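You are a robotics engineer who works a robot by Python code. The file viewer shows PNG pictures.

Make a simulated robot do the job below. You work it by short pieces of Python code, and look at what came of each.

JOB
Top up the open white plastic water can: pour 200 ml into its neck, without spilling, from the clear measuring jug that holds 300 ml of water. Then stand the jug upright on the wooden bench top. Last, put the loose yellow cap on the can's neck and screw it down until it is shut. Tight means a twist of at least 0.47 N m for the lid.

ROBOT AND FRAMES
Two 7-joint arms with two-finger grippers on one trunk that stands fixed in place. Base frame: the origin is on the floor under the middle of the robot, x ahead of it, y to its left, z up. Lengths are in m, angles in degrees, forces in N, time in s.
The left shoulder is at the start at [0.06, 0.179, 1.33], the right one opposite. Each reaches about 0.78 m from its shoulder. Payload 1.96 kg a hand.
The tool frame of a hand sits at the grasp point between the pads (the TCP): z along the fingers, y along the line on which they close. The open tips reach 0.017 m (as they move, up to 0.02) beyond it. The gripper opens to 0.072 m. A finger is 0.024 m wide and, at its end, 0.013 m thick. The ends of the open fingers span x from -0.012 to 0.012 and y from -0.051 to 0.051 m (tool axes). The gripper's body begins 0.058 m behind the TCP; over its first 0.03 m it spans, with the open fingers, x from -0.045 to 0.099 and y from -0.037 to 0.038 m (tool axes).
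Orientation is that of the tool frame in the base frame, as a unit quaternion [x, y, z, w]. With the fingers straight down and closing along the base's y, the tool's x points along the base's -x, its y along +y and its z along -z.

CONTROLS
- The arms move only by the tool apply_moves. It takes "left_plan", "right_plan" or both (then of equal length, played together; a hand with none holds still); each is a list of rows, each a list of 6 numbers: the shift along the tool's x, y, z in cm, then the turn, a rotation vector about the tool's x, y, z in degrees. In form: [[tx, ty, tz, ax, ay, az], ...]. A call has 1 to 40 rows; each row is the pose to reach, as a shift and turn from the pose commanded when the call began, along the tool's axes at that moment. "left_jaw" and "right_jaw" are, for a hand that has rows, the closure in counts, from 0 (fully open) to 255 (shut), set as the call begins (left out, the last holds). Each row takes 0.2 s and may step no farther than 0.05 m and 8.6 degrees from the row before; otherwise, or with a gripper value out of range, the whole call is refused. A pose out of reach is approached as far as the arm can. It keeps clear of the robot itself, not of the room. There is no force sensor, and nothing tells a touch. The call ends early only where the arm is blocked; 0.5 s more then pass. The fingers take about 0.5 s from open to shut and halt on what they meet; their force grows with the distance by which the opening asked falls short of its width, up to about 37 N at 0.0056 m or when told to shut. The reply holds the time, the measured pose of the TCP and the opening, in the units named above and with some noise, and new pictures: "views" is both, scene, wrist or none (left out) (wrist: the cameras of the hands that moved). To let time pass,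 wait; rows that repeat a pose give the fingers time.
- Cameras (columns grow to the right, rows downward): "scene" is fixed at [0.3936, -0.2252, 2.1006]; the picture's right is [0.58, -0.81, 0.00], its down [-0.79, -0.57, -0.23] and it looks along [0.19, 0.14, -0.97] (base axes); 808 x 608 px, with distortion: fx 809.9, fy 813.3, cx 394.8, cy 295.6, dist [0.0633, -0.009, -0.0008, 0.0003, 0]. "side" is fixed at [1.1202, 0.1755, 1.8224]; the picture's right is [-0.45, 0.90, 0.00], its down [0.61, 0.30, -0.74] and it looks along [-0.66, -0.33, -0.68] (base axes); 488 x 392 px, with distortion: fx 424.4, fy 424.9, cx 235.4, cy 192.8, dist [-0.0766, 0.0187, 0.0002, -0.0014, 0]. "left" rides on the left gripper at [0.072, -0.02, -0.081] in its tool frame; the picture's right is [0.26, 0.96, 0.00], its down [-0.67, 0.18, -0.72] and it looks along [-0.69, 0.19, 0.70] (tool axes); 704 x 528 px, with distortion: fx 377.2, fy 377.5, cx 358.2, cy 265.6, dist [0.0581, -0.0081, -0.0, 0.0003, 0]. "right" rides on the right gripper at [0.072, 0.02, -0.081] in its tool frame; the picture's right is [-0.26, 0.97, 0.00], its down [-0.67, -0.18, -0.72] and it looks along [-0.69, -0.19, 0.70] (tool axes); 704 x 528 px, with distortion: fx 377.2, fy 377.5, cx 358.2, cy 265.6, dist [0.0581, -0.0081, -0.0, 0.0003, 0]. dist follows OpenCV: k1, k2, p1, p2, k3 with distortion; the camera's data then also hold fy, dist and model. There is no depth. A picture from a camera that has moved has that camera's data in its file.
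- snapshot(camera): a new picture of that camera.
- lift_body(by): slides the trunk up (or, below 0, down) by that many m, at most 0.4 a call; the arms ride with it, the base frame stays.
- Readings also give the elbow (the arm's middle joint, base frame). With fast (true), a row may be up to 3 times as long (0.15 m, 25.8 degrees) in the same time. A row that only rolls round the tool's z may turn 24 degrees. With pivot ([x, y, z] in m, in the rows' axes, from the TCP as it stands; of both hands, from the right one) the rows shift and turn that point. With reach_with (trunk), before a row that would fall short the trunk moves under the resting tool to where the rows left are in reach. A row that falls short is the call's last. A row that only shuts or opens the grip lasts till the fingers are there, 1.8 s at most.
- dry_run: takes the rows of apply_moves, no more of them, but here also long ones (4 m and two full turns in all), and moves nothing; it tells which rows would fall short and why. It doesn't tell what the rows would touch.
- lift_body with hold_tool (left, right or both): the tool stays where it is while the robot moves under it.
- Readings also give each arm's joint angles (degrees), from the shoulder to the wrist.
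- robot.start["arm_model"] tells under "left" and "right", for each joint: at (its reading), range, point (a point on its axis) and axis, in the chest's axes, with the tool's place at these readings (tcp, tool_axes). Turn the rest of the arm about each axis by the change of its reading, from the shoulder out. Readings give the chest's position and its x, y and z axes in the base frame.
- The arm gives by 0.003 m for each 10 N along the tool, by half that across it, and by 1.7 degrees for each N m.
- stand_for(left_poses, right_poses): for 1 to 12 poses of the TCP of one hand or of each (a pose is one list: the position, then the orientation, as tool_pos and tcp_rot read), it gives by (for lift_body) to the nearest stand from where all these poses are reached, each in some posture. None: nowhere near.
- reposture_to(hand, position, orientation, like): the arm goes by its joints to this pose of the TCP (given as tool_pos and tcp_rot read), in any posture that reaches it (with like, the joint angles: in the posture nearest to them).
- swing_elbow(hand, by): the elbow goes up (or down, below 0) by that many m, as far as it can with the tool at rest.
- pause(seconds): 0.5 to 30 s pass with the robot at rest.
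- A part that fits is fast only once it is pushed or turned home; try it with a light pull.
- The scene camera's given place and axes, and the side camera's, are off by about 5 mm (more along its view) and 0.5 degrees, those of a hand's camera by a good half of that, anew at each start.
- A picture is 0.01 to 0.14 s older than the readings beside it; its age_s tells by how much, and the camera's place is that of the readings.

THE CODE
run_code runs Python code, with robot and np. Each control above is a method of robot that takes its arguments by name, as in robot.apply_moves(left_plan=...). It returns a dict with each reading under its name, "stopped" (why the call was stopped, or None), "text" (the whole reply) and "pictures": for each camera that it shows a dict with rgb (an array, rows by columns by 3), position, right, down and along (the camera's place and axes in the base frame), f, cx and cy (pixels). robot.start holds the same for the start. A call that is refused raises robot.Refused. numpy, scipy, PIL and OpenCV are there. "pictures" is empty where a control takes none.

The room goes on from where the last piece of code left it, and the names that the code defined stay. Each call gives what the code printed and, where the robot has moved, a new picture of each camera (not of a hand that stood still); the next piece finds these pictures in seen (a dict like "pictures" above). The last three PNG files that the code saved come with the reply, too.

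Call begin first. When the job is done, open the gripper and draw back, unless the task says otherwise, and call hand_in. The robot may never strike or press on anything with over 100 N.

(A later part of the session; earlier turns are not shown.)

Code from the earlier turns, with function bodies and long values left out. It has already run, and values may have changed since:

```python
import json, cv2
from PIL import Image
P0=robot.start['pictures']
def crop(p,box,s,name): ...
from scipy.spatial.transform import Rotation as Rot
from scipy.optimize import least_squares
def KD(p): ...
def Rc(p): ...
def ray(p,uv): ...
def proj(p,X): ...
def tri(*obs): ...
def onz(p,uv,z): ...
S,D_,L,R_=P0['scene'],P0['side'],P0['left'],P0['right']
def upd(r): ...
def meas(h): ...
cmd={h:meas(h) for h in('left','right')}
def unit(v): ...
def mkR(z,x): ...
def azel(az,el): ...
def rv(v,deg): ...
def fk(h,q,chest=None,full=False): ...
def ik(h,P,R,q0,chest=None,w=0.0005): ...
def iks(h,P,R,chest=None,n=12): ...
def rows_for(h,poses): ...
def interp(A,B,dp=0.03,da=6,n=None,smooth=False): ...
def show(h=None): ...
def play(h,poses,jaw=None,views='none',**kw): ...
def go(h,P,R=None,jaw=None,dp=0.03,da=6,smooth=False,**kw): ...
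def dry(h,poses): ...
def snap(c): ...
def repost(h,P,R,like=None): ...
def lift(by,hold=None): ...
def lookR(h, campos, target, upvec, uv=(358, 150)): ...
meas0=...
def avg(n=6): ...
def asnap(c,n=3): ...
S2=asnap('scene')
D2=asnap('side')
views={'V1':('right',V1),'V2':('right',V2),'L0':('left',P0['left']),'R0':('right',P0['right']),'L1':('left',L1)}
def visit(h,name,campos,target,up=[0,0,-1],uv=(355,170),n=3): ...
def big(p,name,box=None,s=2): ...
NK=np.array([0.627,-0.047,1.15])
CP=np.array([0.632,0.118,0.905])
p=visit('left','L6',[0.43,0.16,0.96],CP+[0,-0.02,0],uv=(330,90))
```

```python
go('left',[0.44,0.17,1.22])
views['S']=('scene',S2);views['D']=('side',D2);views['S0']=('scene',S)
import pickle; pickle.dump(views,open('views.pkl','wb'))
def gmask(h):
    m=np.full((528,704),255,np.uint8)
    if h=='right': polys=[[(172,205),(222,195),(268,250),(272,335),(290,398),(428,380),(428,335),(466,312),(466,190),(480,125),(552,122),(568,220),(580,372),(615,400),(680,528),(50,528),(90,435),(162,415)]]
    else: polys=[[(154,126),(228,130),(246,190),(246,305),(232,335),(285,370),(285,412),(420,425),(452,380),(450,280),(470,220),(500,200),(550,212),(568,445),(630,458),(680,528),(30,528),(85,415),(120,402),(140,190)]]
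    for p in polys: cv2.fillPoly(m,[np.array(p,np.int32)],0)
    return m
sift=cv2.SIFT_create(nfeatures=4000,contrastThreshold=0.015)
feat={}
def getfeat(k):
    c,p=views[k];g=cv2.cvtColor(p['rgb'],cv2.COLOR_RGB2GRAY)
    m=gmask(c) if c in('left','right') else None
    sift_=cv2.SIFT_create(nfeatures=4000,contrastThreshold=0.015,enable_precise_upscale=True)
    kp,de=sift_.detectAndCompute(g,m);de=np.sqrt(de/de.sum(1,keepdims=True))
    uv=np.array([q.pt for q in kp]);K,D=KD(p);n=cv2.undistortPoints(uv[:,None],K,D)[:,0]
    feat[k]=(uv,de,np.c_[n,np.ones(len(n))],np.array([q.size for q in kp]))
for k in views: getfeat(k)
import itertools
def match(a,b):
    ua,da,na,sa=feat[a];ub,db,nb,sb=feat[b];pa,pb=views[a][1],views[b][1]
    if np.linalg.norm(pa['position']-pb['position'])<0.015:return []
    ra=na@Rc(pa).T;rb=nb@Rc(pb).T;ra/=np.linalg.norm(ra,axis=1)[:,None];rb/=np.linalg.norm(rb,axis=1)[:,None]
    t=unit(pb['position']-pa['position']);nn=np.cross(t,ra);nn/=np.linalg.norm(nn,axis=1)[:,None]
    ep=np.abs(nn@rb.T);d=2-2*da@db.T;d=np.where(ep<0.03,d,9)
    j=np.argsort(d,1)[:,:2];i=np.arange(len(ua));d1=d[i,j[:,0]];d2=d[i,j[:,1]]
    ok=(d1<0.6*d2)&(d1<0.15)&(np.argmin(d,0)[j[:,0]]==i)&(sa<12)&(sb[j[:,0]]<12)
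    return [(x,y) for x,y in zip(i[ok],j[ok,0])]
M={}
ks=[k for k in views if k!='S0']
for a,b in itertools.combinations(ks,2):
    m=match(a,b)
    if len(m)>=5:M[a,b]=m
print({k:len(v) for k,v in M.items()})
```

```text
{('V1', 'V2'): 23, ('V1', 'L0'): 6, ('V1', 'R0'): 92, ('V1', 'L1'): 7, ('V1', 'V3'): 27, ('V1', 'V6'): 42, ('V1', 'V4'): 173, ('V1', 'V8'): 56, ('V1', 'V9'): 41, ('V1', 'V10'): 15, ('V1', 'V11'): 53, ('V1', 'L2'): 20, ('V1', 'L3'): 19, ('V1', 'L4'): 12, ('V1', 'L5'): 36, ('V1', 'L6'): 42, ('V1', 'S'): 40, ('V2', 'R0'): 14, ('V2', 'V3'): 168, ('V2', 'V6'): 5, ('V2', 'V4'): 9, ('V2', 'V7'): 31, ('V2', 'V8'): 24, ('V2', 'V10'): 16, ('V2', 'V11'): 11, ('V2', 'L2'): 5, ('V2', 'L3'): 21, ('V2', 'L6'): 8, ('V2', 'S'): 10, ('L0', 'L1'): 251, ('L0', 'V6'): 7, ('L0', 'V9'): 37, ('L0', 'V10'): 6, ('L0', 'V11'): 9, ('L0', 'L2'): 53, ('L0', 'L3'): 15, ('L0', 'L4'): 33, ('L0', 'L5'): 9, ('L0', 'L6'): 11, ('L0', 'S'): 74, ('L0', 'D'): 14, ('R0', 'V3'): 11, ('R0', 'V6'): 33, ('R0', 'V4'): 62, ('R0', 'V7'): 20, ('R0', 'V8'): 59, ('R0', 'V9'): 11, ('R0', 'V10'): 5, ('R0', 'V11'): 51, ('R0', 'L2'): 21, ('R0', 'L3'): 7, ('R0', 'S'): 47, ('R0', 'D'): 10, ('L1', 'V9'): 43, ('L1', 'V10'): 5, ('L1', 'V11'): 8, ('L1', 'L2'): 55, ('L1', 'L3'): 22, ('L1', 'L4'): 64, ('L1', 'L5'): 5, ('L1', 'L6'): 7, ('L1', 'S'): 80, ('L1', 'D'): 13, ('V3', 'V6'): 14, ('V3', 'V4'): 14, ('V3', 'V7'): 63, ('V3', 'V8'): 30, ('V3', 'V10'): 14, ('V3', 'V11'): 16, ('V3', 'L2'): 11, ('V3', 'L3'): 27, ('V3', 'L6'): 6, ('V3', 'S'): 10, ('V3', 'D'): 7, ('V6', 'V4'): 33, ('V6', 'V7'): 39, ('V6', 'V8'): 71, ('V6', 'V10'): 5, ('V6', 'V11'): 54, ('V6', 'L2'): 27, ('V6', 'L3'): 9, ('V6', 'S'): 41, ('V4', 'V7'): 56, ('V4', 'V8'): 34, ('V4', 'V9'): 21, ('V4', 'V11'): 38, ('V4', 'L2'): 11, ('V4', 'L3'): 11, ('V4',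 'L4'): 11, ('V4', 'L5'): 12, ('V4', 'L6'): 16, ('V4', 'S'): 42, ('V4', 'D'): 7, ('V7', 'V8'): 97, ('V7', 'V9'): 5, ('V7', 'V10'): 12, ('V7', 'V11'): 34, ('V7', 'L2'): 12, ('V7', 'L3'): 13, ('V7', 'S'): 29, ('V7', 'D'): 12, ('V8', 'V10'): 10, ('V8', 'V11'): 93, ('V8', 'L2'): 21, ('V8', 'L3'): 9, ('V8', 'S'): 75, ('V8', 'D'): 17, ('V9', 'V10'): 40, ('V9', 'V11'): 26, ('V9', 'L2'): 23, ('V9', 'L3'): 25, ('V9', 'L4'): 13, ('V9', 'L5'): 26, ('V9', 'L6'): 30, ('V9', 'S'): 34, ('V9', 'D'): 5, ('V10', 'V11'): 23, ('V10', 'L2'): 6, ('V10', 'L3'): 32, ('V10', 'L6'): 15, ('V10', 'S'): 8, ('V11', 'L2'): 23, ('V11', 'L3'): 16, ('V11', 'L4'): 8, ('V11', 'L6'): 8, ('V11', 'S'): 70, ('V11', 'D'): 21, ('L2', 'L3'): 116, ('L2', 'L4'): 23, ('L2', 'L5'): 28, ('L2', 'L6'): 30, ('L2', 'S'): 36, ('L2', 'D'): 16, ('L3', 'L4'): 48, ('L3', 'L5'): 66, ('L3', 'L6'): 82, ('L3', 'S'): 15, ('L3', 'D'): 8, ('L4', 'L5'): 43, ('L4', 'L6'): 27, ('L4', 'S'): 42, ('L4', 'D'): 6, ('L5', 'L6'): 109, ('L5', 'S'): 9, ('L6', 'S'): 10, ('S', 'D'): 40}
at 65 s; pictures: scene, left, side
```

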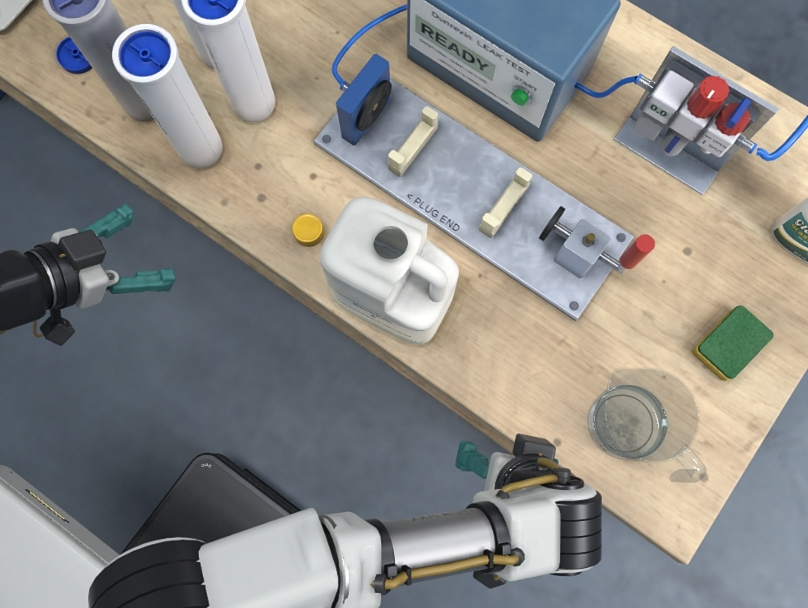

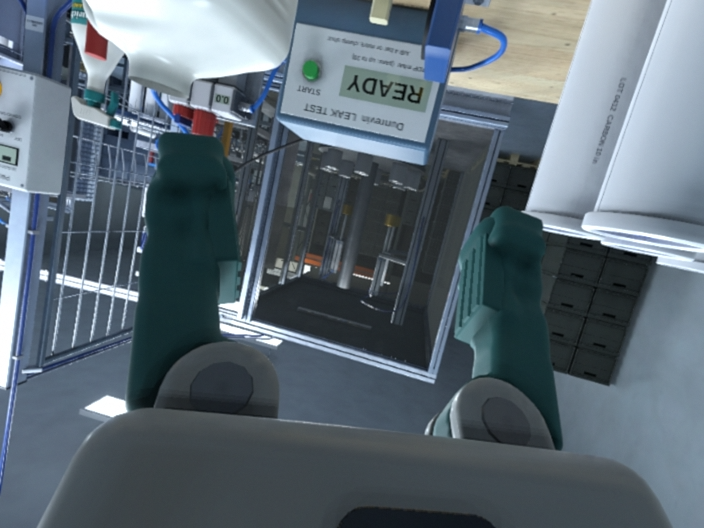

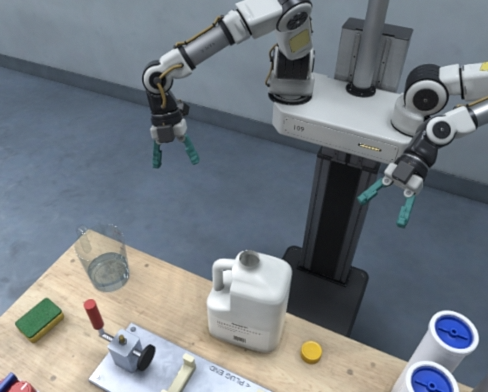

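```python
cams=['right','left','scene','side']
def corr(p,x):
    R=Rc(p);q=dict(p);q['position']=np.array(p['position'])+R@x[:3];R2=R@Rot.from_rotvec(x[3:6]).as_matrix()
    q['right'],q['down'],q['along']=R2.T;return q
def BA(M,pv=(0.0005,0.001),x0=None):
    ks=sorted({k for ab in M for k in ab});hv=[k for k in ks if views[k][0] in('left','right')]
    base={k:(np.array(views[k][1]['position']),Rc(views[k][1])) for k in ks}
    dat={ab:(feat[ab[0]][2][[i for i,j in m]],feat[ab[1]][2][[j for i,j in m]]) for ab,m in M.items()}
    def poses(x):
        o={}
        for k in ks:
            c=x[6*cams.index(views[k][0]):][:6].copy()
            if k in hv:c+=x[24+6*hv.index(k):][:6]
            P,R=base[k];o[k]=(P+R@c[:3],R@Rot.from_rotvec(c[3:]).as_matrix())
        return o
    def res(x,split=False):
        o=poses(x);out={}
        for (a,b),(na,nb) in dat.items():
            t=unit(o[b][0]-o[a][0]);T=np.array([[0,-t[2],t[1]],[t[2],0,-t[0]],[-t[1],t[0],0]]);E=o[a][1].T@T@o[b][1]
            Eb=nb@E.T;Ea=na@E;fa,fb=views[a][1]['f'],views[b][1]['f']
            out[a,b]=(na*Eb).sum(1)/np.sqrt((Eb[:,:2]**2).sum(1)/fa**2+(Ea[:,:2]**2).sum(1)/fb**2)
        if split:return out
        r=np.concatenate(list(out.values()))/0.4
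        r=np.sign(r)*np.sqrt(2*np.log1p(r**2/2))*0.6
        sig=np.r_[np.tile([.003]*3+[.005]*3,2),np.tile([.006]*3+[.009]*3,2),np.tile([pv[0]]*3+[pv[1]]*3,len(hv))]
        return np.r_[r,x/sig]
    x=np.zeros(24+6*len(hv)) if x0 is None else x0
    s=least_squares(res,x,x_scale=0.001,max_nfev=60)
    return s,hv,res
s,hv,res=BA(M,(0.0001,0.0002))
rr=np.concatenate(list(res(s.x,True).values()));print('tight',np.median(abs(rr)),(abs(rr)<1).mean());print(s.x[:24].reshape(4,6)*1000)
s,hv,res=BA(M,(0.0007,0.0015),s.x)
rr=np.concatenate(list(res(s.x,True).values()));print('loose',np.median(abs(rr)),(abs(rr)<1).mean());print(s.x[:24].reshape(4,6)*1000)
print(np.sqrt(np.diag(np.linalg.inv(s.jac.T@s.jac)))[:24].reshape(4,6)*1000)
for i,k in enumerate(hv):print(k,s.x[24+6*i:][:6]*1000)
```

```text
tight 0.367834164035308 0.7641406420615855
[[-0.9224  2.3983 -2.1843 -4.6067 -0.3489  4.1971]
 [-5.0781  0.8516  2.477   0.6254  4.1501  5.3014]
 [ 0.029   1.181   9.4524  2.19   -5.6343  3.5092]
 [-0.1242  4.0587  7.0226 11.0851 -3.9628  4.7829]]
loose 0.21448137200634376 0.7894736842105263
[[ 0.2617  1.1125 -1.6682 -4.7098  0.2651  3.6879]
 [-0.3219  0.3382  2.3858  0.9457  3.269   2.5932]
 [ 2.0083  2.5046  7.2368  4.0014 -8.9346  1.0662]
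 [ 0.2301  2.7081  4.3467  8.8759 -4.3067 -2.2368]]
[[0.6429 0.7456 0.5598 1.1114 1.0316 0.861 ]
 [0.8598 0.8008 0.7171 1.174  1.19   1.0055]
 [1.595  1.5478 1.3191 1.3124 1.349  1.0222]
 [2.9543 3.9201 2.075  3.9199 2.7514 2.1682]]
L0 [ 0.5662  0.2175  0.1128 -0.621   1.5364  0.1327]
L1 [-0.7045  0.3421 -0.5937 -0.495  -0.6863 -0.1757]
L2 [ 0.2098 -0.5184 -0.0281  0.9815  0.0501  0.7171]
L3 [ 0.3801  0.7928  0.0843 -2.054   0.1392  0.0668]
L4 [ 0.9616  0.1397  0.067   1.0047  0.3818 -0.5767]
L5 [-0.4096 -0.4551  0.2906  0.9057 -1.0215 -0.2399]
L6 [-1.0212 -0.5003  0.1969  0.3629 -0.1055  0.3091]
R0 [-0.4809  0.0944  0.3006 -0.2911  0.6804  0.9232]
V1 [ 0.6601 -0.4047  0.4496 -0.4861 -4.1405  1.2315]
V10 [-0.1599 -0.4696 -0.315  -0.1725  1.0665  0.0768]
V11 [ 0.0207  0.2162 -0.4549 -0.8431  0.216  -0.8191]
V2 [-0.147   0.5922 -0.0711 -0.9141 -0.7392 -0.7979]
V3 [-1.4359  0.0748  0.7269 -0.397  -0.3009  0.196 ]
V4 [ 0.0608  0.5287  0.2589 -0.8978  0.2495 -0.2561]
V6 [ 0.4359  0.1043 -0.6491  1.2582  0.6523 -0.6798]
V7 [ 0.1316 -0.4292 -1.4305  1.0687 -0.4208  0.0381]
V8 [ 0.2967 -0.3633  0.9666  1.1098  0.3333  0.0435]
V9 [0.6322 0.1167 0.1272 0.1411 2.4273 0.3757]
at 65 s; pictures: none, as the robot has not moved
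```

```python
CAL={c:s.x[6*i:6*i+6].copy() for i,c in enumerate(cams)}
W={k:corr(p,CAL[c]+(s.x[24+6*hv.index(k):][:6] if k in hv else 0)) for k,(c,p) in views.items()}
def csnap(c,n=2): return corr(asnap(c,n),CAL[c])
# bench height
zs=[]
for (a,b),m in M.items():
    if np.linalg.norm(W[a]['position']-W[b]['position'])<0.1 or 'D' in(a,b):continue
    for i,j in m:
        X,e=tri((W[a],feat[a][0][i]),(W[b],feat[b][0][j]))
        if e.max()<0.0006 and 0.54<X[0]<1.0 and -0.6<X[1]<0.4 and 0.87<X[2]<0.897:zs.append(X)
zs=np.array(zs);print(len(zs),np.percentile(zs[:,2],[10,25,50,75,90]))
for lo,hi in[(-0.6,-0.4),(-0.4,-0.1),(-0.1,0.4)]:
    m=(zs[:,1]>lo)&(zs[:,1]<hi);print(lo,hi,m.sum(),np.median(zs[m,2]))
c3=lambda u,v:(170+(u+.5)/3-.5,(v+.5)/3-.5)
c2=lambda u,v:((u+.5)/2-.5,(v+.5)/2-.5)
v2=lambda u,v:(100+(u+.5)/3-.5,20+(v+.5)/3-.5)
marks={'125a':[('V2',v2(473,211)),('V3',c2(794,110))],'125b':[('V2',v2(535,203)),('V3',c2(822,108))],
'250a':[('V2',v2(462,335)),('V3',c2(791,168))],'250b':[('V2',v2(576,313)),('V3',c2(841,160))],
'500a':[('V2',v2(537,548)),('V3',c2(827,268)),('V6',c3(516,202)),('V7',c3(674,89)),('V8',c3(428,159))],
'500b':[('V2',v2(651,517)),('V3',c2(879,258)),('V6',c3(583,168)),('V7',c3(754,98))],
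'750a':[('V2',v2(603,741)),('V3',c2(863,361)),('V6',c3(537,268)),('V7',c3(722,184)),('V8',c3(439,205))],
'750b':[('V2',v2(718,703)),('V3',c2(914,350)),('V6',c3(610,232)),('V7',c3(808,190)),('V8',c3(518,214))],
'1000a':[('V2',v2(667,921)),('V3',c2(895,455)),('V6',c3(556,339)),('V7',c3(776,282)),('V8',c3(452,255))],
'1000b':[('V2',v2(783,876)),('V6',c3(638,299)),('V7',c3(866,287)),('V8',c3(541,263))],
'htip':[('V3',c2(490,309)),('V6',c3(345,453)),('V7',c3(181,250)),('V8',c3(85,327)),('V4',c3(293,248))]}
MK={}
for k,o in marks.items():
    MK[k],e=tri(*[(W[a],uv) for a,uv in o]);print(k,MK[k],e*1000)
def fitcirc(obs,x0,fixz=None):
    def f(x):
        z=x[2] if fixz is None else fixz
        return np.array([np.hypot(*(onz(p,uv,z)[:2]-x[:2]))-x[3] for p,uv in obs])
    s=least_squares(f,x0,loss='soft_l1',f_scale=0.001);return s.x,np.round(s.fun*1000,1)
wat=[(W['V8'],c3(*u)) for u in[(247,310),(260,250),(330,162),(410,141),(500,160),(570,222),(606,310),(590,390),(520,465),(430,490),(340,465),(270,390)]]
wat+=[(W['V7'],c3(*u)) for u in[(386,270),(420,160),(520,65),(640,37),(760,80),(803,180),(770,295),(660,390),(545,421),(430,370)]]
wat+=[(W['V6'],c3(*u)) for u in[(428,310),(470,205),(560,131),(630,116),(730,160),(781,255),(740,370),(650,440),(570,455),(470,410)]]
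wat+=[(W['V2'],v2(*u)) for u in[(203,537),(330,440),(500,378),(690,353),(761,383),(600,495),(400,549),(260,557)]]
print('water',fitcirc(wat,[0.666,-0.44,0.93,0.05]))
rim=[(W['V8'],c3(*u)) for u in[(203,520),(215,465),(240,428),(470,316),(490,741),(420,742),(340,722)]]
rim+=[(W['V7'],c3(*u)) for u in[(446,630),(480,570),(520,527),(690,423),(780,396),(860,388),(680,747),(720,738)]]
rim+=[(W['V6'],c3(*u)) for u in[(456,580),(470,535),(500,490),(600,407),(660,379),(720,712),(810,672)]]
rim+=[(W['V4'],c3(*u)) for u in[(492,680),(530,610),(570,575),(700,513),(760,499),(690,756),(600,765),(500,735)]]
print('rim',fitcirc(rim,[0.666,-0.44,1.05,0.06]))
base=[(W['V2'],v2(*u)) for u in[(135,195),(250,122),(380,80),(500,68),(620,88)]]+[(W['V3'],c2(*u)) for u in[(610,135),(700,73),(790,46),(840,55)]]+[(W['V8'],c3(*u)) for u in[(410,75),(330,100),(490,100)]]+[(W['V6'],c3(*u)) for u in[(590,34),(500,62),(440,120),(680,60)]]
print('base',fitcirc(base,[0.666,-0.44,0.89,0.046]))
```

```text
49 [0.8891 0.8945 0.896  0.8967 0.8969]
-0.6 -0.4 15 0.8944767296363242
-0.4 -0.1 10 0.8960698380493253
-0.1 0.4 24 0.8960646940566872
125a [ 0.6167 -0.4023  0.9195] [0.0637 0.0637]
125b [ 0.6211 -0.3945  0.9199] [0.2197 0.2197]
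250a [ 0.6122 -0.4082  0.936 ] [0.1679 0.1679]
250b [ 0.621  -0.3939  0.9358] [0.1428 0.1428]
500a [ 0.6103 -0.4076  0.9665] [0.0928 0.3386 0.5696 0.3215 0.0086]
500b [ 0.6183 -0.3928  0.9667] [0.2995 0.072  0.6449 0.3482]
750a [ 0.6086 -0.4069  0.9945] [0.2276 0.8154 0.3699 0.2724 0.2537]
750b [ 0.6167 -0.3918  0.9948] [0.1593 0.141  0.4483 0.2945 0.2211]
1000a [ 0.6067 -0.4064  1.0213] [0.266  0.1001 0.4767 0.458  0.1679]
1000b [ 0.6151 -0.3905  1.0214] [0.1743 0.3447 0.0568 0.2299]
htip [ 0.6309 -0.5139  0.931 ] [1.2996 1.0222 0.1    1.4164 0.8054]
water (array([ 0.6624, -0.4257,  0.943 ,  0.0504]), array([ 0.3,  0.1,  1. , -0.1, -1.1, -2.2, -0.8, -0.7, -0.8, -0.2, -0.6, -0.9, -0.1,  0.2,  0.5, -0.5, -0.2,  0.3,  1.1, -0.4,  0.2, -1.6, -0.2, -1. ,  0.1,
        0.1, -2.1,  0.3,  0.6,  1.1,  0.7, -1.2,  0.5,  1.4,  4.1,  2. ,  0.2,  4.2,  1.3, -1.4]))
rim (array([ 0.662 , -0.4266,  1.045 ,  0.0586]), array([ 0.1,  0.7,  0.1, -0.1,  0.4,  0.1, -0.4, -0.1, -0.5, -0.6,  0.1,  0.3,  0.1, -0.2,  0.4, -0.1, -0.1, -0.5, -0.5, -0.3,  0.8,  0.6, -1.5, -0.1,  0.4,
        0.7,  1. , -0.4, -1.6,  0.2]))
base (array([ 0.6626, -0.4255,  0.8996,  0.0492]), array([ 1.1,  0.3,  0.4,  0.3,  0.2, -0.8, -2.1, -0.2,  0.1,  0.8,  0.2, -0.3, -0.6, -0.5, -0.1,  0.1]))
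at 65 s; pictures: none, as the robot has not moved
```

```python
ZB=0.896;JC=np.array([0.6622,-0.426,ZB])
def pol(X): d=X-JC;return np.round([np.hypot(d[0],d[1])*1000,np.degrees(np.arctan2(d[1],d[0])),d[2]*1000],1)
print('rim outline V8')
for u in[(575,325),(640,375),(700,418),(740,462),(765,490),(778,515),(775,538),(760,558),(720,605),(670,655),(620,697),(560,728)]: print(u,pol(onz(W['V8'],c3(*u),1.045)))
s2=lambda u,v:(540+(u+.5)/5-.5,300+(v+.5)/5-.5)
print('rim outline S')
for u in[(338,440),(347,390),(365,355),(395,343),(450,343),(520,340),(600,347),(700,395),(780,500),(798,580),(770,690),(650,797),(530,803)]: print(u,pol(onz(W['S'],s2(*u),1.045)))
print('htip',pol(MK['htip']))
def onplane(p,uv,az):
    n=azel(az+90,0);o,d=ray(p,uv);return o+d*((JC-o)@n)/(d@n)
for az in(250.3,):
  print('handle V7 outer/inner')
  for u in[(181,250),(165,270),(180,420),(200,560),(240,645),(320,675),(420,660),(212,280),(232,420),(250,560),(280,592),(330,594),(410,580)]: print(u,pol(onplane(W['V7'],c3(*u),az)))
  print('V3')
  for u in[(490,309),(477,325),(506,325),(490,385),(524,385),(560,585),(610,605),(660,597),(600,578),(660,562)]: print(u,pol(onplane(W['V3'],c2(*u),az)))
print('handle top from V8 (z=1.033)')
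for u in[(90,537),(150,527),(213,521),(100,612),(160,611),(238,606),(25,520),(45,575)]: print(u,pol(onz(W['V8'],c3(*u),1.035)))
for u in[(670,782),(690,812),(760,895),(727,730),(770,755),(815,815),(830,860)]: print('S',u,pol(onz(W['S'],s2(*u),1.035)))
# neck
big(W['V9'],'a.png',(310,70,400,145),12)
big(W['L2'],'b.png',(310,80,400,155),12)
big(W['V3'],'c.png',(220,130,380,330),6)
```

```text
rim outline V8
(575, 325) [ 59.5 140.  149. ]
(640, 375) [ 56.4 122.7 149. ]
(700, 418) [ 59.2 105.6 149. ]
(740, 462) [ 63.1  91.4 149. ]
(765, 490) [ 67.6  83.1 149. ]
(778, 515) [ 70.8  76.7 149. ]
(775, 538) [ 70.9  71.4 149. ]
(760, 558) [ 68.3  66.8 149. ]
(720, 605) [ 62.9  53.8 149. ]
(670, 655) [ 59.5  36.3 149. ]
(620, 697) [ 59.8  18.8 149. ]
(560, 728) [ 60.4   1.  149. ]
rim outline S
(338, 440) [ 62.9  94.4 149. ]
(347, 390) [ 68.1  83.7 149. ]
(365, 355) [ 71.   75.4 149. ]
(395, 343) [ 68.8  68.7 149. ]
(450, 343) [ 62.3  57.8 149. ]
(520, 340) [ 58.8  41.1 149. ]
(600, 347) [ 58.6  21.2 149. ]
(700, 395) [ 59.1  -5.6 149. ]
(780, 500) [ 59.4 -37.  149. ]
(798, 580) [ 59.3 -56.7 149. ]
(770, 690) [ 58.1 -85.3 149. ]
(650, 797) [  59.1 -126.9  149. ]
(530, 803) [  59.3 -156.1  149. ]
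htip [  93.3 -109.6   35. ]
handle V7 outer/inner
(181, 250) [  93.4 -109.7   35.3]
(165, 270) [  97.5 -109.7   41.2]
(180, 420) [  99.7 -109.7   84.3]
(200, 560) [ 100.4 -109.7  120. ]
(240, 645) [  95.8 -109.7  140.6]
(320, 675) [  82.5 -109.7  149.6]
(420, 660) [  63.5 -109.7  149.6]
(212, 280) [  88.1 -109.7   45. ]
(232, 420) [  89.6 -109.7   85.5]
(250, 560) [  91.2 -109.7  121.4]
(280, 592) [  86.8 -109.7  129.8]
(330, 594) [  77.5 -109.7  131.7]
(410, 580) [  61.7 -109.7  130.9]
V3
(490, 309) [  92.  -109.7   35.5]
(477, 325) [  97.6 -109.7   39.5]
(506, 325) [  88.8 -109.7   41.9]
(490, 385) [  99.7 -109.7   59.6]
(524, 385) [  89.4 -109.7   62.6]
(560, 585) [  98.4 -109.7  128.9]
(610, 605) [  85.1 -109.7  140.3]
(660, 597) [  68.7 -109.7  143.1]
(600, 578) [  85.5 -109.7  130.9]
(660, 562) [  65.1 -109.7  132. ]
handle top from V8 (z=1.033)
(90, 537) [  83. -115.  139.]
(150, 527) [  70.4 -117.2  139. ]
(213, 521) [  57.3 -119.5  139. ]
(100, 612) [  87.2 -101.   139. ]
(160, 611) [ 74.6 -98.8 139. ]
(238, 606) [ 57.4 -95.2 139. ]
(25, 520) [  95.  -117.5  139. ]
(45, 575) [  94.6 -108.7  139. ]
S (670, 782) [  58.4 -117.7  139. ]
S (690, 812) [  67.  -117.2  139. ]
S (760, 895) [  92.1 -114.4  139. ]
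S (727, 730) [ 57.2 -97.7 139. ]
S (770, 755) [ 68.8 -95.6 139. ]
S (815, 815) [ 86.  -98.7 139. ]
S (830, 860) [  95.7 -102.3  139. ]
at 65 s; pictures: a.png, b.png, c.png
```

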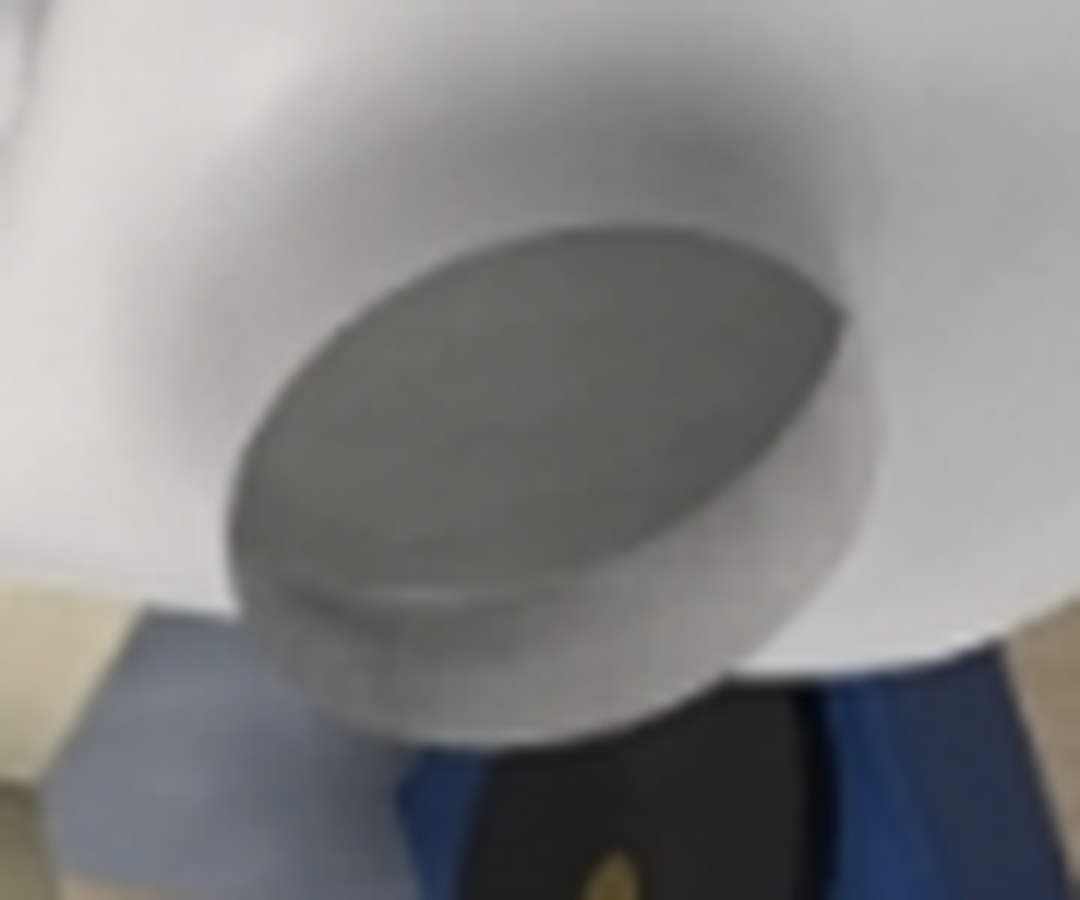

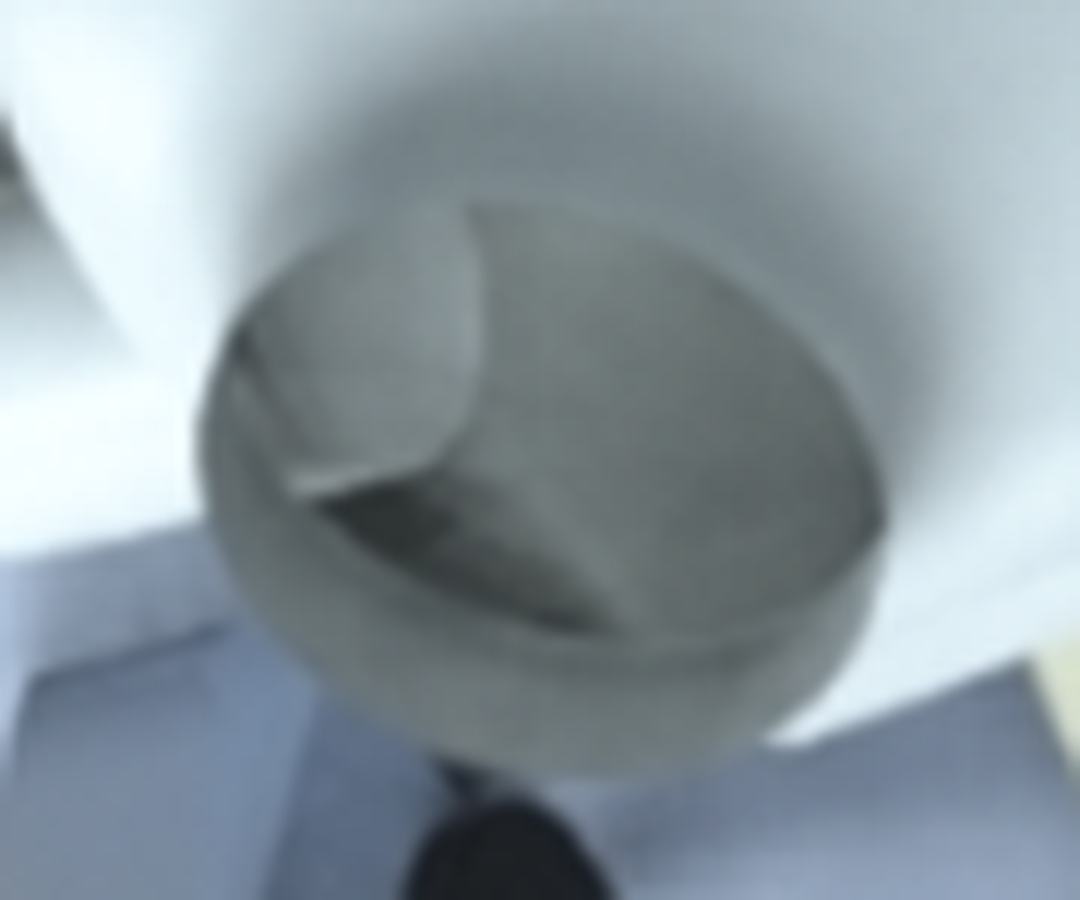

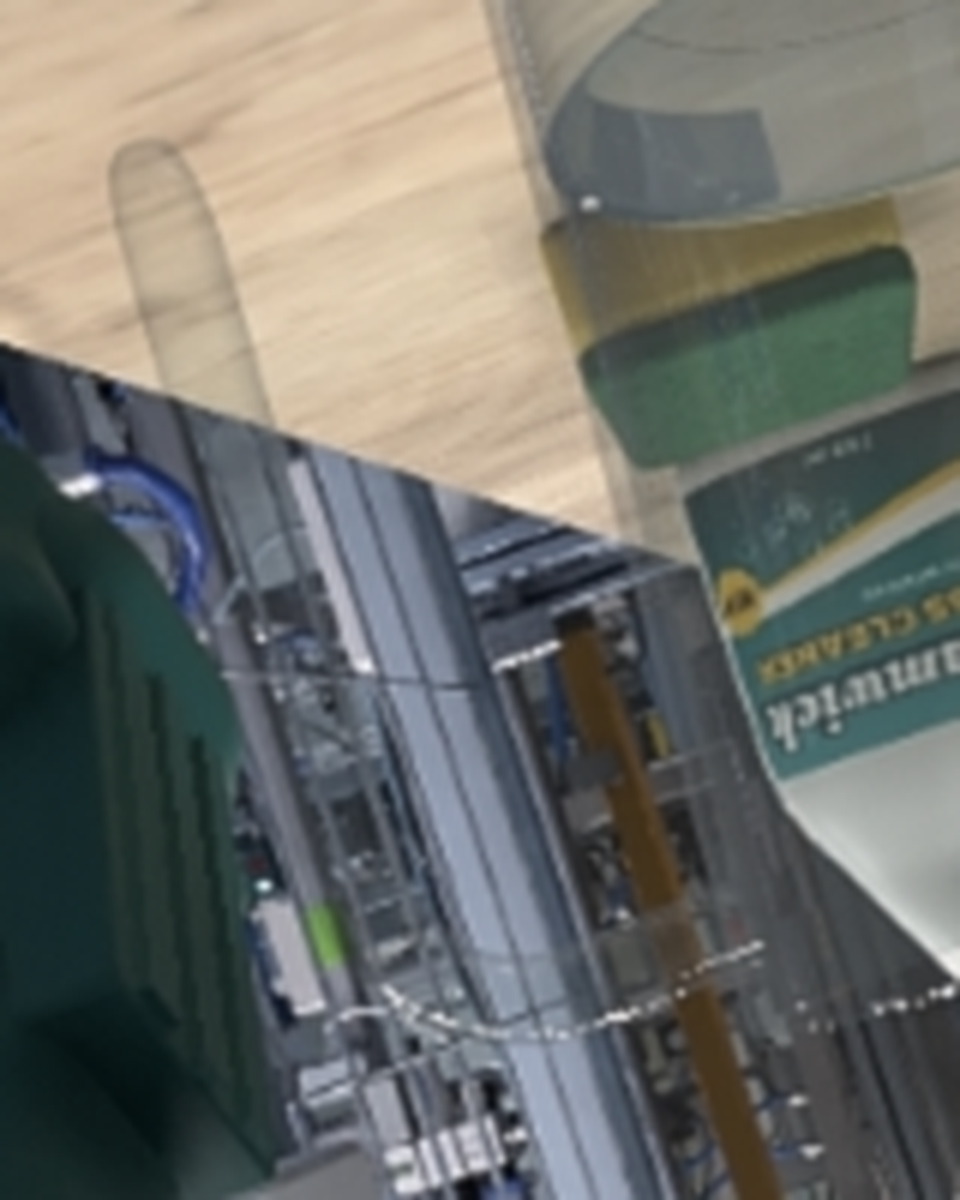

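```python
def cz(x0,y0,s): return lambda u,v:(x0+(u+.5)/s-.5,y0+(v+.5)/s-.5)
f=cz(310,70,12);neck=[(W['V9'],f(*u)) for u in[(228,530),(270,400),(380,292),(500,238),(630,222),(760,248),(845,315),(880,430),(855,540),(740,668),(620,725),(480,745),(340,715),(250,625)]]
f=cz(310,80,12);neck+=[(W['L2'],f(*u)) for u in[(200,440),(240,330),(340,235),(470,200),(620,215),(760,290),(860,420),(886,530),(855,650),(770,738),(620,778),(450,755),(300,665),(220,550)]]
neck+=[(W['V10'],c2(*u)) for u in[(659,329),(700,333),(750,316),(789,288),(750,288),(700,304)]]
neck+=[(W['L3'],c2(*u)) for u in[(639,329),(670,322),(720,335),(773,366),(750,374),(690,360)]]
f=cz(280,180,5);neck+=[(W['S0'],f(*u)) for u in[(468,315),(553,231),(640,313),(553,396)]]
x,e=fitcirc(neck,[0.627,-0.047,1.15,0.02]);print('neck',x,e);NECK=x
capb=[(W['L5'],c2(*u)) for u in[(630,187),(660,167),(700,163),(760,184),(795,222)]]+[(W['L6'],c2(*u)) for u in[(660,124),(700,115),(760,126),(820,150),(841,172)]]+[(W['L4'],c2(*u)) for u in[(660,255),(700,237),(745,258),(757,290)]]
print('cap base',fitcirc(capb,[0.632,0.118,0.897,0.022]));print(fitcirc(capb,[0.632,0.118,0.897,0.022],ZB))
capt=[(W['L5'],c2(*u)) for u in[(610,268),(640,315),(720,343),(775,325)]]+[(W['L6'],c2(*u)) for u in[(642,220),(700,261),(780,277),(815,268)]]+[(W['L4'],c2(*u)) for u in[(641,310),(660,348),(700,363),(740,346)]]
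print('cap top',fitcirc(capt,[0.632,0.118,0.917,0.022]))
# can handle and shoulder
print('can handle bend',tri((W['V9'],c2(505,105)),(W['V10'],c2(440,185)),(W['S0'],cz(280,180,5)(805,490))))
print('can handle root',tri((W['V9'],c2(625,140)),(W['V10'],c2(607,217)),(W['S0'],cz(280,180,5)(672,410))))
for u in[(205,380),(390,88),(730,220),(530,650),(893,450),(730,815),(270,600)]:
    print(u,[onz(W['S0'],cz(280,180,5)(*u),z)[:2] for z in(0.9,1.0,1.08)])
```

```text
neck [ 0.6269 -0.0433  1.1554  0.021 ] [-0.3  0.1  0.2  0.2 -0.   0.  -0.  -0.2  0.2  0.3  0.1 -0.2 -0.1 -0.4  0.  -0.6 -0.4 -0.4 -0.1 -0.2 -0.5 -0.4 -0.2  0.3  0.3  0.6  0.6  0.3 -0.3  3.3  2.2
 -0.4  0.   0.  -0.3  1.7  1.2  0.8 -1.5 -3.9 -0.3 -0.6 -0.   0.2]
cap base (array([0.6303, 0.1195, 0.9   , 0.0235]), array([ 0.3, -0.3, -0. , -0.1, -0.2,  0.4,  0.4, -0.5,  0.2, -0.1, -0.8,  0. ,  0.4,  0. ]))
(array([0.6358, 0.1184, 0.8973, 0.0238]), array([ 0.8, -0.1,  0.1,  0. ,  0.1, -0. , -4.1, -6.5, -3.6, -0.4, -0.1,  2.5,  3. ,  1.5]))
cap top (array([0.6299, 0.1193, 0.9218, 0.0228]), array([-0.2, -0.8, -0.1,  0.1,  0.7,  0.5, -0.2, -0.3, -0.4,  0.2,  0.4,  0.1]))
can handle bend (array([ 0.6405, -0.1108,  1.1044]), array([0.0037, 0.002 , 0.0026]))
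can handle root (array([ 0.6303, -0.0722,  1.1218]), array([0.0009, 0.0029, 0.0038]))
(205, 380) [array([0.6104, 0.0811]), array([0.5922, 0.0553]), array([0.5777, 0.0346])]
(390, 88) [array([0.7197, 0.0908]), array([0.6924, 0.0641]), array([0.6705, 0.0428])]
(730, 220) [array([ 0.746 , -0.0205]), array([ 0.7165, -0.0378]), array([ 0.6929, -0.0517])]
(530, 650) [array([ 0.5997, -0.0496]), array([ 0.5825, -0.0645]), array([ 0.5687, -0.0764])]
(893, 450) [array([ 0.7147, -0.1034]), array([ 0.6878, -0.1137]), array([ 0.6663, -0.1221])]
(730, 815) [array([ 0.5936, -0.1277]), array([ 0.5769, -0.1361]), array([ 0.5635, -0.1428])]
(270, 600) [array([0.5665, 0.0236]), array([0.552 , 0.0025]), array([ 0.5405, -0.0143])]
at 65 s; pictures: none, as the robot has not moved
```

```python
zs=[]
for (a,b),m in M.items():
    if np.linalg.norm(W[a]['position']-W[b]['position'])<0.1 or 'D' in(a,b):continue
    for i,j in m:
        X,e=tri((W[a],feat[a][0][i]),(W[b],feat[b][0][j]))
        if e.max()<0.0006 and 0.54<X[0]<1.0 and -0.6<X[1]<0.4 and 0.885<X[2]<0.908:zs.append(X)
zs=np.array(zs);print(len(zs),np.percentile(zs[:,2],[10,25,50,75,90]))
ZB=0.8995;JC=np.array([0.6622,-0.426,ZB]);PSI=72.7;HJ=1.045-ZB
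# jug frame: x to the spout, z up, origin at the base centre
def rin(z): return 0.0494+(z-(0.928-ZB))*0.065
zb_in=0.9026-ZB
gz=np.arange(zb_in+0.00025,HJ,0.0005)
def vol_plane(th,px,pz):
    # ml under the level plane through (px,pz) at tilt th
    t=np.radians(th);r=rin(gz)
    if th<0.01: return (np.pi*r**2*(gz<pz)).sum()*0.0005*1e6
    x0=px+(gz-pz)/np.tan(t);u=np.clip(x0/r,-1,1)
    return (r**2*(np.arccos(u)-u*np.sqrt(1-u*u))).sum()*0.0005*1e6
print([round(vol_plane(0,0,z-ZB)) for z in(0.9197,0.936,0.943,0.9666,0.9946,1.0213)])
for th in range(52,86,2): print(th,[round(vol_plane(th,px,pz)) for px,pz in[(0.069,HJ),(0.071,HJ),(rin(HJ),HJ),(rin(HJ-0.03),HJ-0.03)]])
def Rz(a):return rv([0,0,1],a)
def Ry(a):return rv([0,1,0],a)
def graspT(pitch,up,zg=0.092):
    z=np.array([0,-np.cos(np.radians(pitch)),-np.sin(np.radians(pitch))]);return np.array([-0.094,0,zg]),mkR(z,[0,0,up])
LIP=np.array([0.071,0,HJ])
def tool_from_lip(lipw,az,th,G):
    Rj=Rz(az)@Ry(th);return lipw+Rj@(G[0]-LIP),Rj@G[1]
for pitch,up in[(20,-1),(10,1),(20,1)]:
  G=graspT(pitch,up);lip0=JC+Rz(PSI)@LIP
  for az in(100,):
    keys=[(lip0,PSI,0),(lip0+[0,0,0.15],PSI,0),(np.array([0.63,-0.2,1.22]),az,10),(np.array([0.627,-0.05,1.19]),az,45),(np.array([0.627,-0.05,1.167]),az,62),(np.array([0.627,-0.05,1.167]),az,82)]
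    P,R=tool_from_lip(*keys[0],G)
    for q in iks('right',P,R,1.22,8):
        qs=[q];ok=True
        for k in keys[1:]:
            q,e=ik('right',*tool_from_lip(*k,G),q,1.22,w=0.002);qs.append(q);ok&=e<0.2
        print(pitch,up,az,ok,np.round(qs[0]),np.round(qs[2]),np.round(qs[-1]))
```

```text
1011 [0.8983 0.8992 0.8998 0.9006 0.9019]
[125, 251, 306, 500, 745, 993]
52 [440, 419, 570, 345]
54 [392, 371, 526, 313]
56 [345, 325, 481, 283]
58 [300, 280, 435, 253]
60 [258, 238, 390, 226]
62 [218, 199, 347, 199]
64 [180, 163, 305, 174]
66 [146, 130, 265, 151]
68 [114, 99, 227, 128]
70 [86, 72, 191, 108]
72 [60, 49, 157, 88]
74 [39, 30, 126, 70]
76 [21, 15, 97, 54]
78 [9, 5, 70, 39]
80 [1, 0, 46, 26]
82 [0, 0, 26, 15]
84 [0, 0, 10, 6]
20 -1 100 True [ 44.  73.  15.  68. -33. -29.   9.] [ 44.  41.  24.  86. -78. -23.  39.] [-68.  43. -75. 103.  13. -19. -53.]
20 -1 100 True [  9.  82. -43.  68. -20. -43.  55.] [ -8.  51. -51.  86. -54. -53.  61.] [-71.  73. -97. 103. -32. -25.  22.]
20 -1 100 True [ 59.  81.  41.  68. -31. -21. -21.] [ 53.  45.  38.  86. -83. -17.  36.] [  36.   31.   60.  103. -141.   48.   41.]
20 -1 100 True [ 50.  75.  24.  68. -34. -26.  -0.] [ 48.  43.  31.  86. -80. -20.  38.] [-66.  38. -70. 103.  21. -20. -66.]
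20 -1 100 True [ 54.  77.  31.  68. -33. -24.  -8.] [ 50.  44.  34.  86. -82. -18.  37.] [-63.  34. -65. 103.  26. -22. -75.]
20 -1 100 False [   3.  134. -124.   68. -164.   45.  -58.] [  -1.  135. -147.   88. -160.   55.  -51.] [ -27.  135. -147.  106. -164.   50. -115.]
10 1 100 True [  34.   76.   -3.   67.  -24.  -46. -163.] [  28.   42.    1.   87.  -57.  -43. -149.] [ -68.   69.  -95.  105.  -23.  -38. -172.]
10 1 100 True [ 57.  83.  35.  67. -39. -35. 170.] [ 70.  66.  68.  87. -66.  -9. 172.] [ 16.  19.  27. 105.  18. -34.  74.]
10 1 100 True [ 57.  83.  36.  67. -39. -34. 169.] [ 70.  66.  68.  87. -66.  -9. 172.] [ 16.  19.  27. 105.  18. -34.  74.]
10 1 100 True [  12.   85.  -39.   67.   -7.  -51. -137.] [  -5.   53.  -48.   87.  -41.  -61. -130.] [ -68.   69.  -95.  105.  -23.  -38. -172.]
10 1 100 True [ 70. 134. 116.  67.  26. -11.  14.] [ 68. 115. 117.  87.  64. -33. -13.] [ 48.  92. 109. 105.  17. -60. -15.]
10 1 100 True [  31.   76.   -6.   67.  -23.  -47. -160.] [  23.   42.   -6.   87.  -56.  -45. -147.] [ -68.   69.  -95.  105.  -23.  -38. -172.]
10 1 100 True [  17.   81.  -29.   67.  -12.  -50. -144.] [   4.   47.  -33.   87.  -47.  -55. -137.] [ -68.   69.  -95.  105.  -23.  -38. -172.]
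20 1 100 True [  17.   77.  -30.   68.  -24.  -41. -135.] [   4.   43.  -32.   86.  -62.  -45. -126.] [ -71.   67.  -93.  103.  -26.  -22. -171.]
20 1 100 True [ 60.  81.  42.  68. -30. -21. 158.] [ 68.  61.  66.  86. -34.   1. 146.] [ 11.  21.  28. 103.  41. -40.  55.]
20 1 100 True [ 67.  89.  56.  68. -21. -17. 132.] [ 68.  60.  65.  86. -14.   1. 126.] [ 19.  22.  37. 103.  41. -42.  52.]
20 1 100 True [  12.   80.  -38.   68.  -21.  -42. -128.] [  -4.   47.  -44.   86.  -57.  -50. -122.] [ -71.   72.  -97.  103.  -31.  -24. -161.]
20 1 100 True [ 74. 116.  93.  68.  25. -18.  42.] [ 72.  95. 101.  86.  72. -31.   2.] [ 47.  68.  94. 103.  25. -66.   8.]
20 1 100 True [  26.   73.  -14.   68.  -29.  -37. -148.] [  20.   39.   -9.   86.  -69.  -36. -133.] [ -71.   66.  -93.  103.  -25.  -22. -172.]
20 1 100 True [  13.   79.  -36.   68.  -22.  -42. -130.] [  -2.   46.  -41.   86.  -58.  -49. -123.] [ -71.   70.  -96.  103.  -30.  -23. -163.]
at 65 s; pictures: none, as the robot has not moved
```

```python
ZB=0.900;JC=np.array([0.6622,-0.426,ZB]);HJ=0.145;LIP=np.array([0.071,0,HJ]);zb_in=0.9026-ZB;gz=np.arange(zb_in+0.00025,HJ,0.0005)
CT={h:(meas0[h][1].T@Rc(P0[h])) for h in('left','right')}
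CT['right']=Rc(dict(right=[-0.2614,0.9652,0],down=[-0.6752,-0.1829,-0.7146],along=[-0.6897,-0.1868,0.6996]))
CT['left']=Rc(dict(right=[0.2614,0.9652,0],down=[-0.6752,0.1829,-0.7146],along=[-0.6897,0.1868,0.6996]))
def toolcam(h,p=None):
    p=snap(h) if p is None else p
    R=Rc(p)@CT[h].T;return np.array(p['position'])-R@np.array([0.072,0.02 if h=='right' else -0.02,-0.081]),R
def chk(h):
    P,R=toolcam(h);print(h,'by camera',P,'vs cmd mm',np.round((P-cmd[h][0])*1000,1),'deg',np.round(np.degrees(Rot.from_matrix(R@cmd[h][1].T).as_rotvec()),2));return P,R
lift(-0.085,'right')
G=graspT(25,-1,0.088);PSI=72.3
Pg,Rg=tool_from_lip(JC+Rz(PSI)@LIP,PSI,0,G);print(Pg,Rg)
pre=Pg-0.09*Rg[:,2]
path=interp(cmd['right'],(np.array([0.47,-0.45,1.12]),Rg),0.03,6)+interp((np.array([0.47,-0.45,1.12]),Rg),(pre,Rg),0.02)
r=dry('right',path)
if 'every row' in r['text']:
    play('right',path,jaw=150);upd(robot.pause(seconds=1));show();chk('right')
```

```text
None
left [0.44   0.1705 1.1384] z [ 0.7627 -0.2676 -0.5888] x [-0.5627  0.1742 -0.8081] w 0.0721 q [94.7, 66.9, 92.8, 146.2, 56.1, -32.4, -115.2] err mm [0. 0. 0.] deg [0. 0. 0.] chest 1.2268 t 67.3
right [ 0.4856 -0.3009  1.2189] z [ 0.1721  0.2335 -0.957 ] x [-0.8885 -0.3828 -0.2532] w 0.0721 q [-22.7, 30.5, -61.1, 90.9, -135.3, -77.5, 109.1] err mm [-0.8 -0.1  0.8] deg [-0.3  0.1 -0.2] chest 1.2268 t 67.3
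[ 0.6336 -0.5156  0.988 ] [[-0.4026  0.304   0.8634]
 [ 0.1285  0.9527 -0.2755]
 [-0.9063  0.     -0.4226]]
every row is in reach
left [0.4389 0.1699 1.1369] z [ 0.763  -0.2702 -0.5873] x [-0.561   0.1747 -0.8092] w 0.0721 q [95.2, 66.4, 93.5, 146.4, 57.0, -32.2, -115.5] err mm [-1.1 -0.6 -1.5] deg [-0.1 -0.1 -0.1] chest 1.2242 t 72.6
right [ 0.5541 -0.4901  1.026 ] z [ 0.8626 -0.2752 -0.4244] x [-0.4049  0.1272 -0.9055] w 0.0297 q [7.0, 62.0, -38.6, 97.7, -28.1, -50.5, 46.9] err mm [-1.8  0.7 -0. ] deg [-0.1  0.1  0.1] chest 1.2242 t 72.6
right by camera [ 0.5539 -0.491   1.0265] vs cmd mm [-2.  -0.3  0.5] deg [0.11 0.05 0.09]
at 73 s; pictures: scene, right, left, side
```

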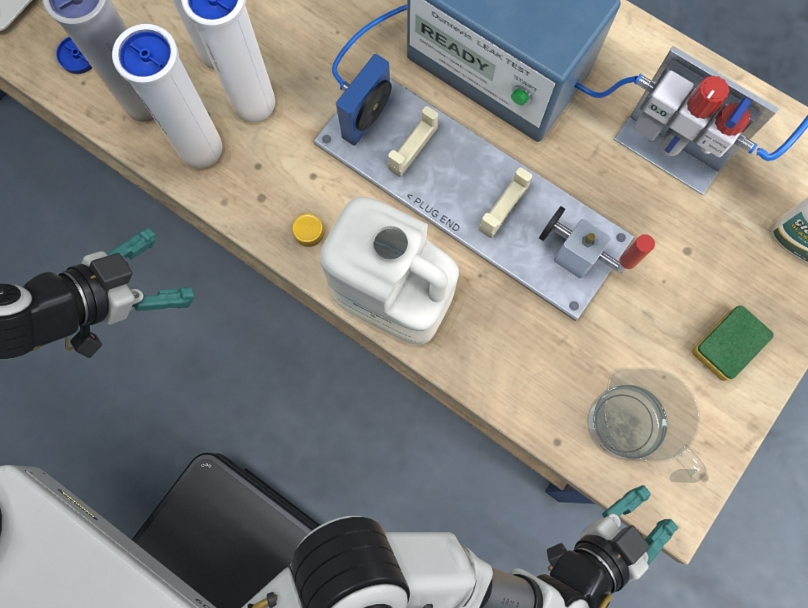

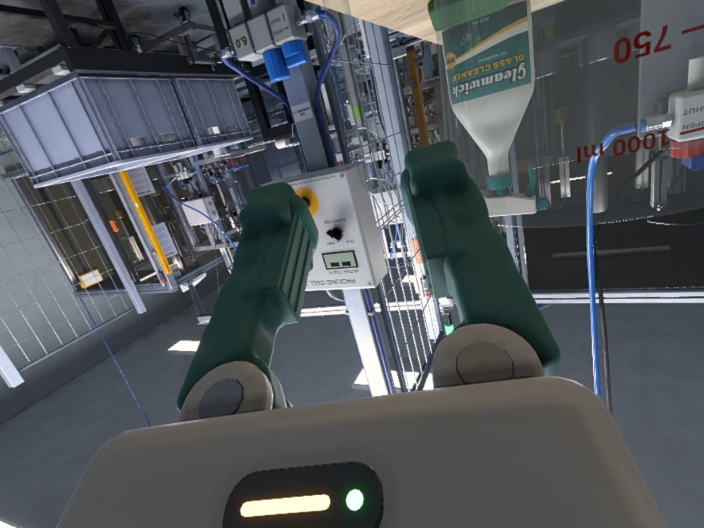

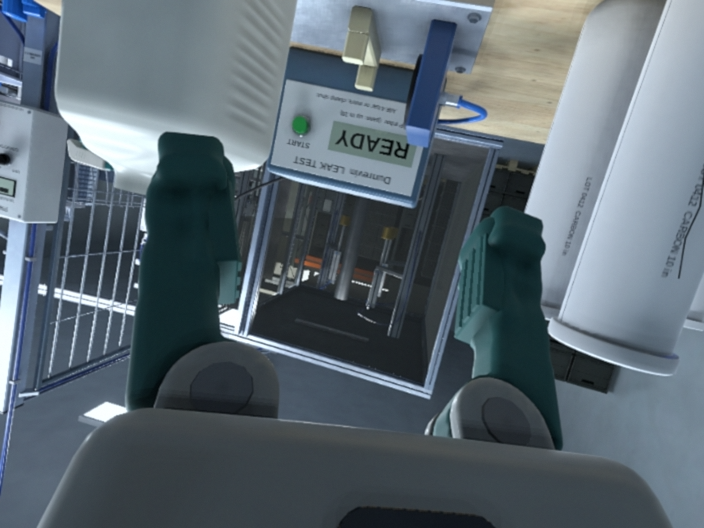

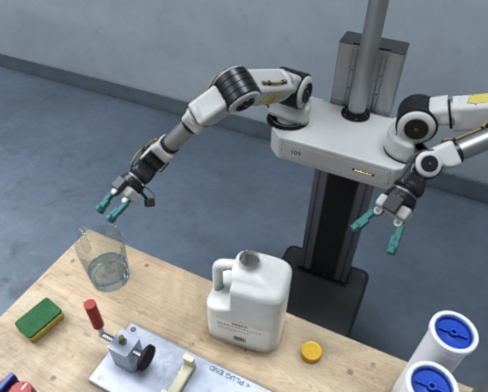

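```python
from PIL import ImageDraw
def jug_lines():
    L=[];a=np.radians(np.arange(-180,181,3))
    bump=0.0118*np.exp(-(np.abs(np.degrees(a))/17.)**1.5)
    r=0.0592+bump;L.append(np.c_[r*np.cos(a),r*np.sin(a),np.full(len(a),HJ)])
    L.append(np.c_[0.0495*np.cos(a),0.0495*np.sin(a),np.zeros(len(a))])
    L.append(np.array([[-0.058,0,0.139],[-0.078,0,0.139],[-0.088,0,0.136],[-0.093,0,0.127],[-0.0945,0,0.1],[-0.093,0,0.032]]))
    L.append(np.array([[-0.089,0,0.125],[-0.089,0,0.036],[-0.0995,0,0.036],[-0.0995,0,0.125]]))
    return L
def overlay(p,lines,name,box=None,s=2,cols=None):
    im=Image.fromarray(p['rgb']);box=box or (0,0,im.width,im.height);im=im.crop(box);im=im.resize((int(im.width*s),int(im.height*s)),Image.LANCZOS)
    d=ImageDraw.Draw(im)
    for i,l in enumerate(lines):
        l=np.atleast_2d(l);c=(l-p['position'])@Rc(p);ok=(c[:,2]>0.01)&(np.hypot(c[:,0],c[:,1])<1.5*c[:,2])
        if not ok.any():continue
        uv=(proj(p,l[ok])+.5-np.array(box[:2]))*s-.5;col=cols[i] if cols else (255,0,255)
        if len(uv)>12:
            for u in uv:d.ellipse([u[0]-1,u[1]-1,u[0]+1,u[1]+1],fill=col)
        elif len(uv)>1:d.line([tuple(u) for u in uv],fill=col,width=1)
        else:d.ellipse([uv[0,0]-3,uv[0,1]-3,uv[0,0]+3,uv[0,1]+3],outline=col)
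    im.save(name)
def xf(L,P,R):return [np.atleast_2d(l)@R.T+P for l in L]
p=csnap('right');q=csnap('scene')
JL=xf(jug_lines(),JC,Rz(PSI))
overlay(p,JL,'a.png',(200,0,560,330),3.5)
overlay(q,JL+[toolcam('right')[0],Pg],'b.png',(570,350,740,570),5)
```

```text
at 73 s; pictures: a.png, b.png
```

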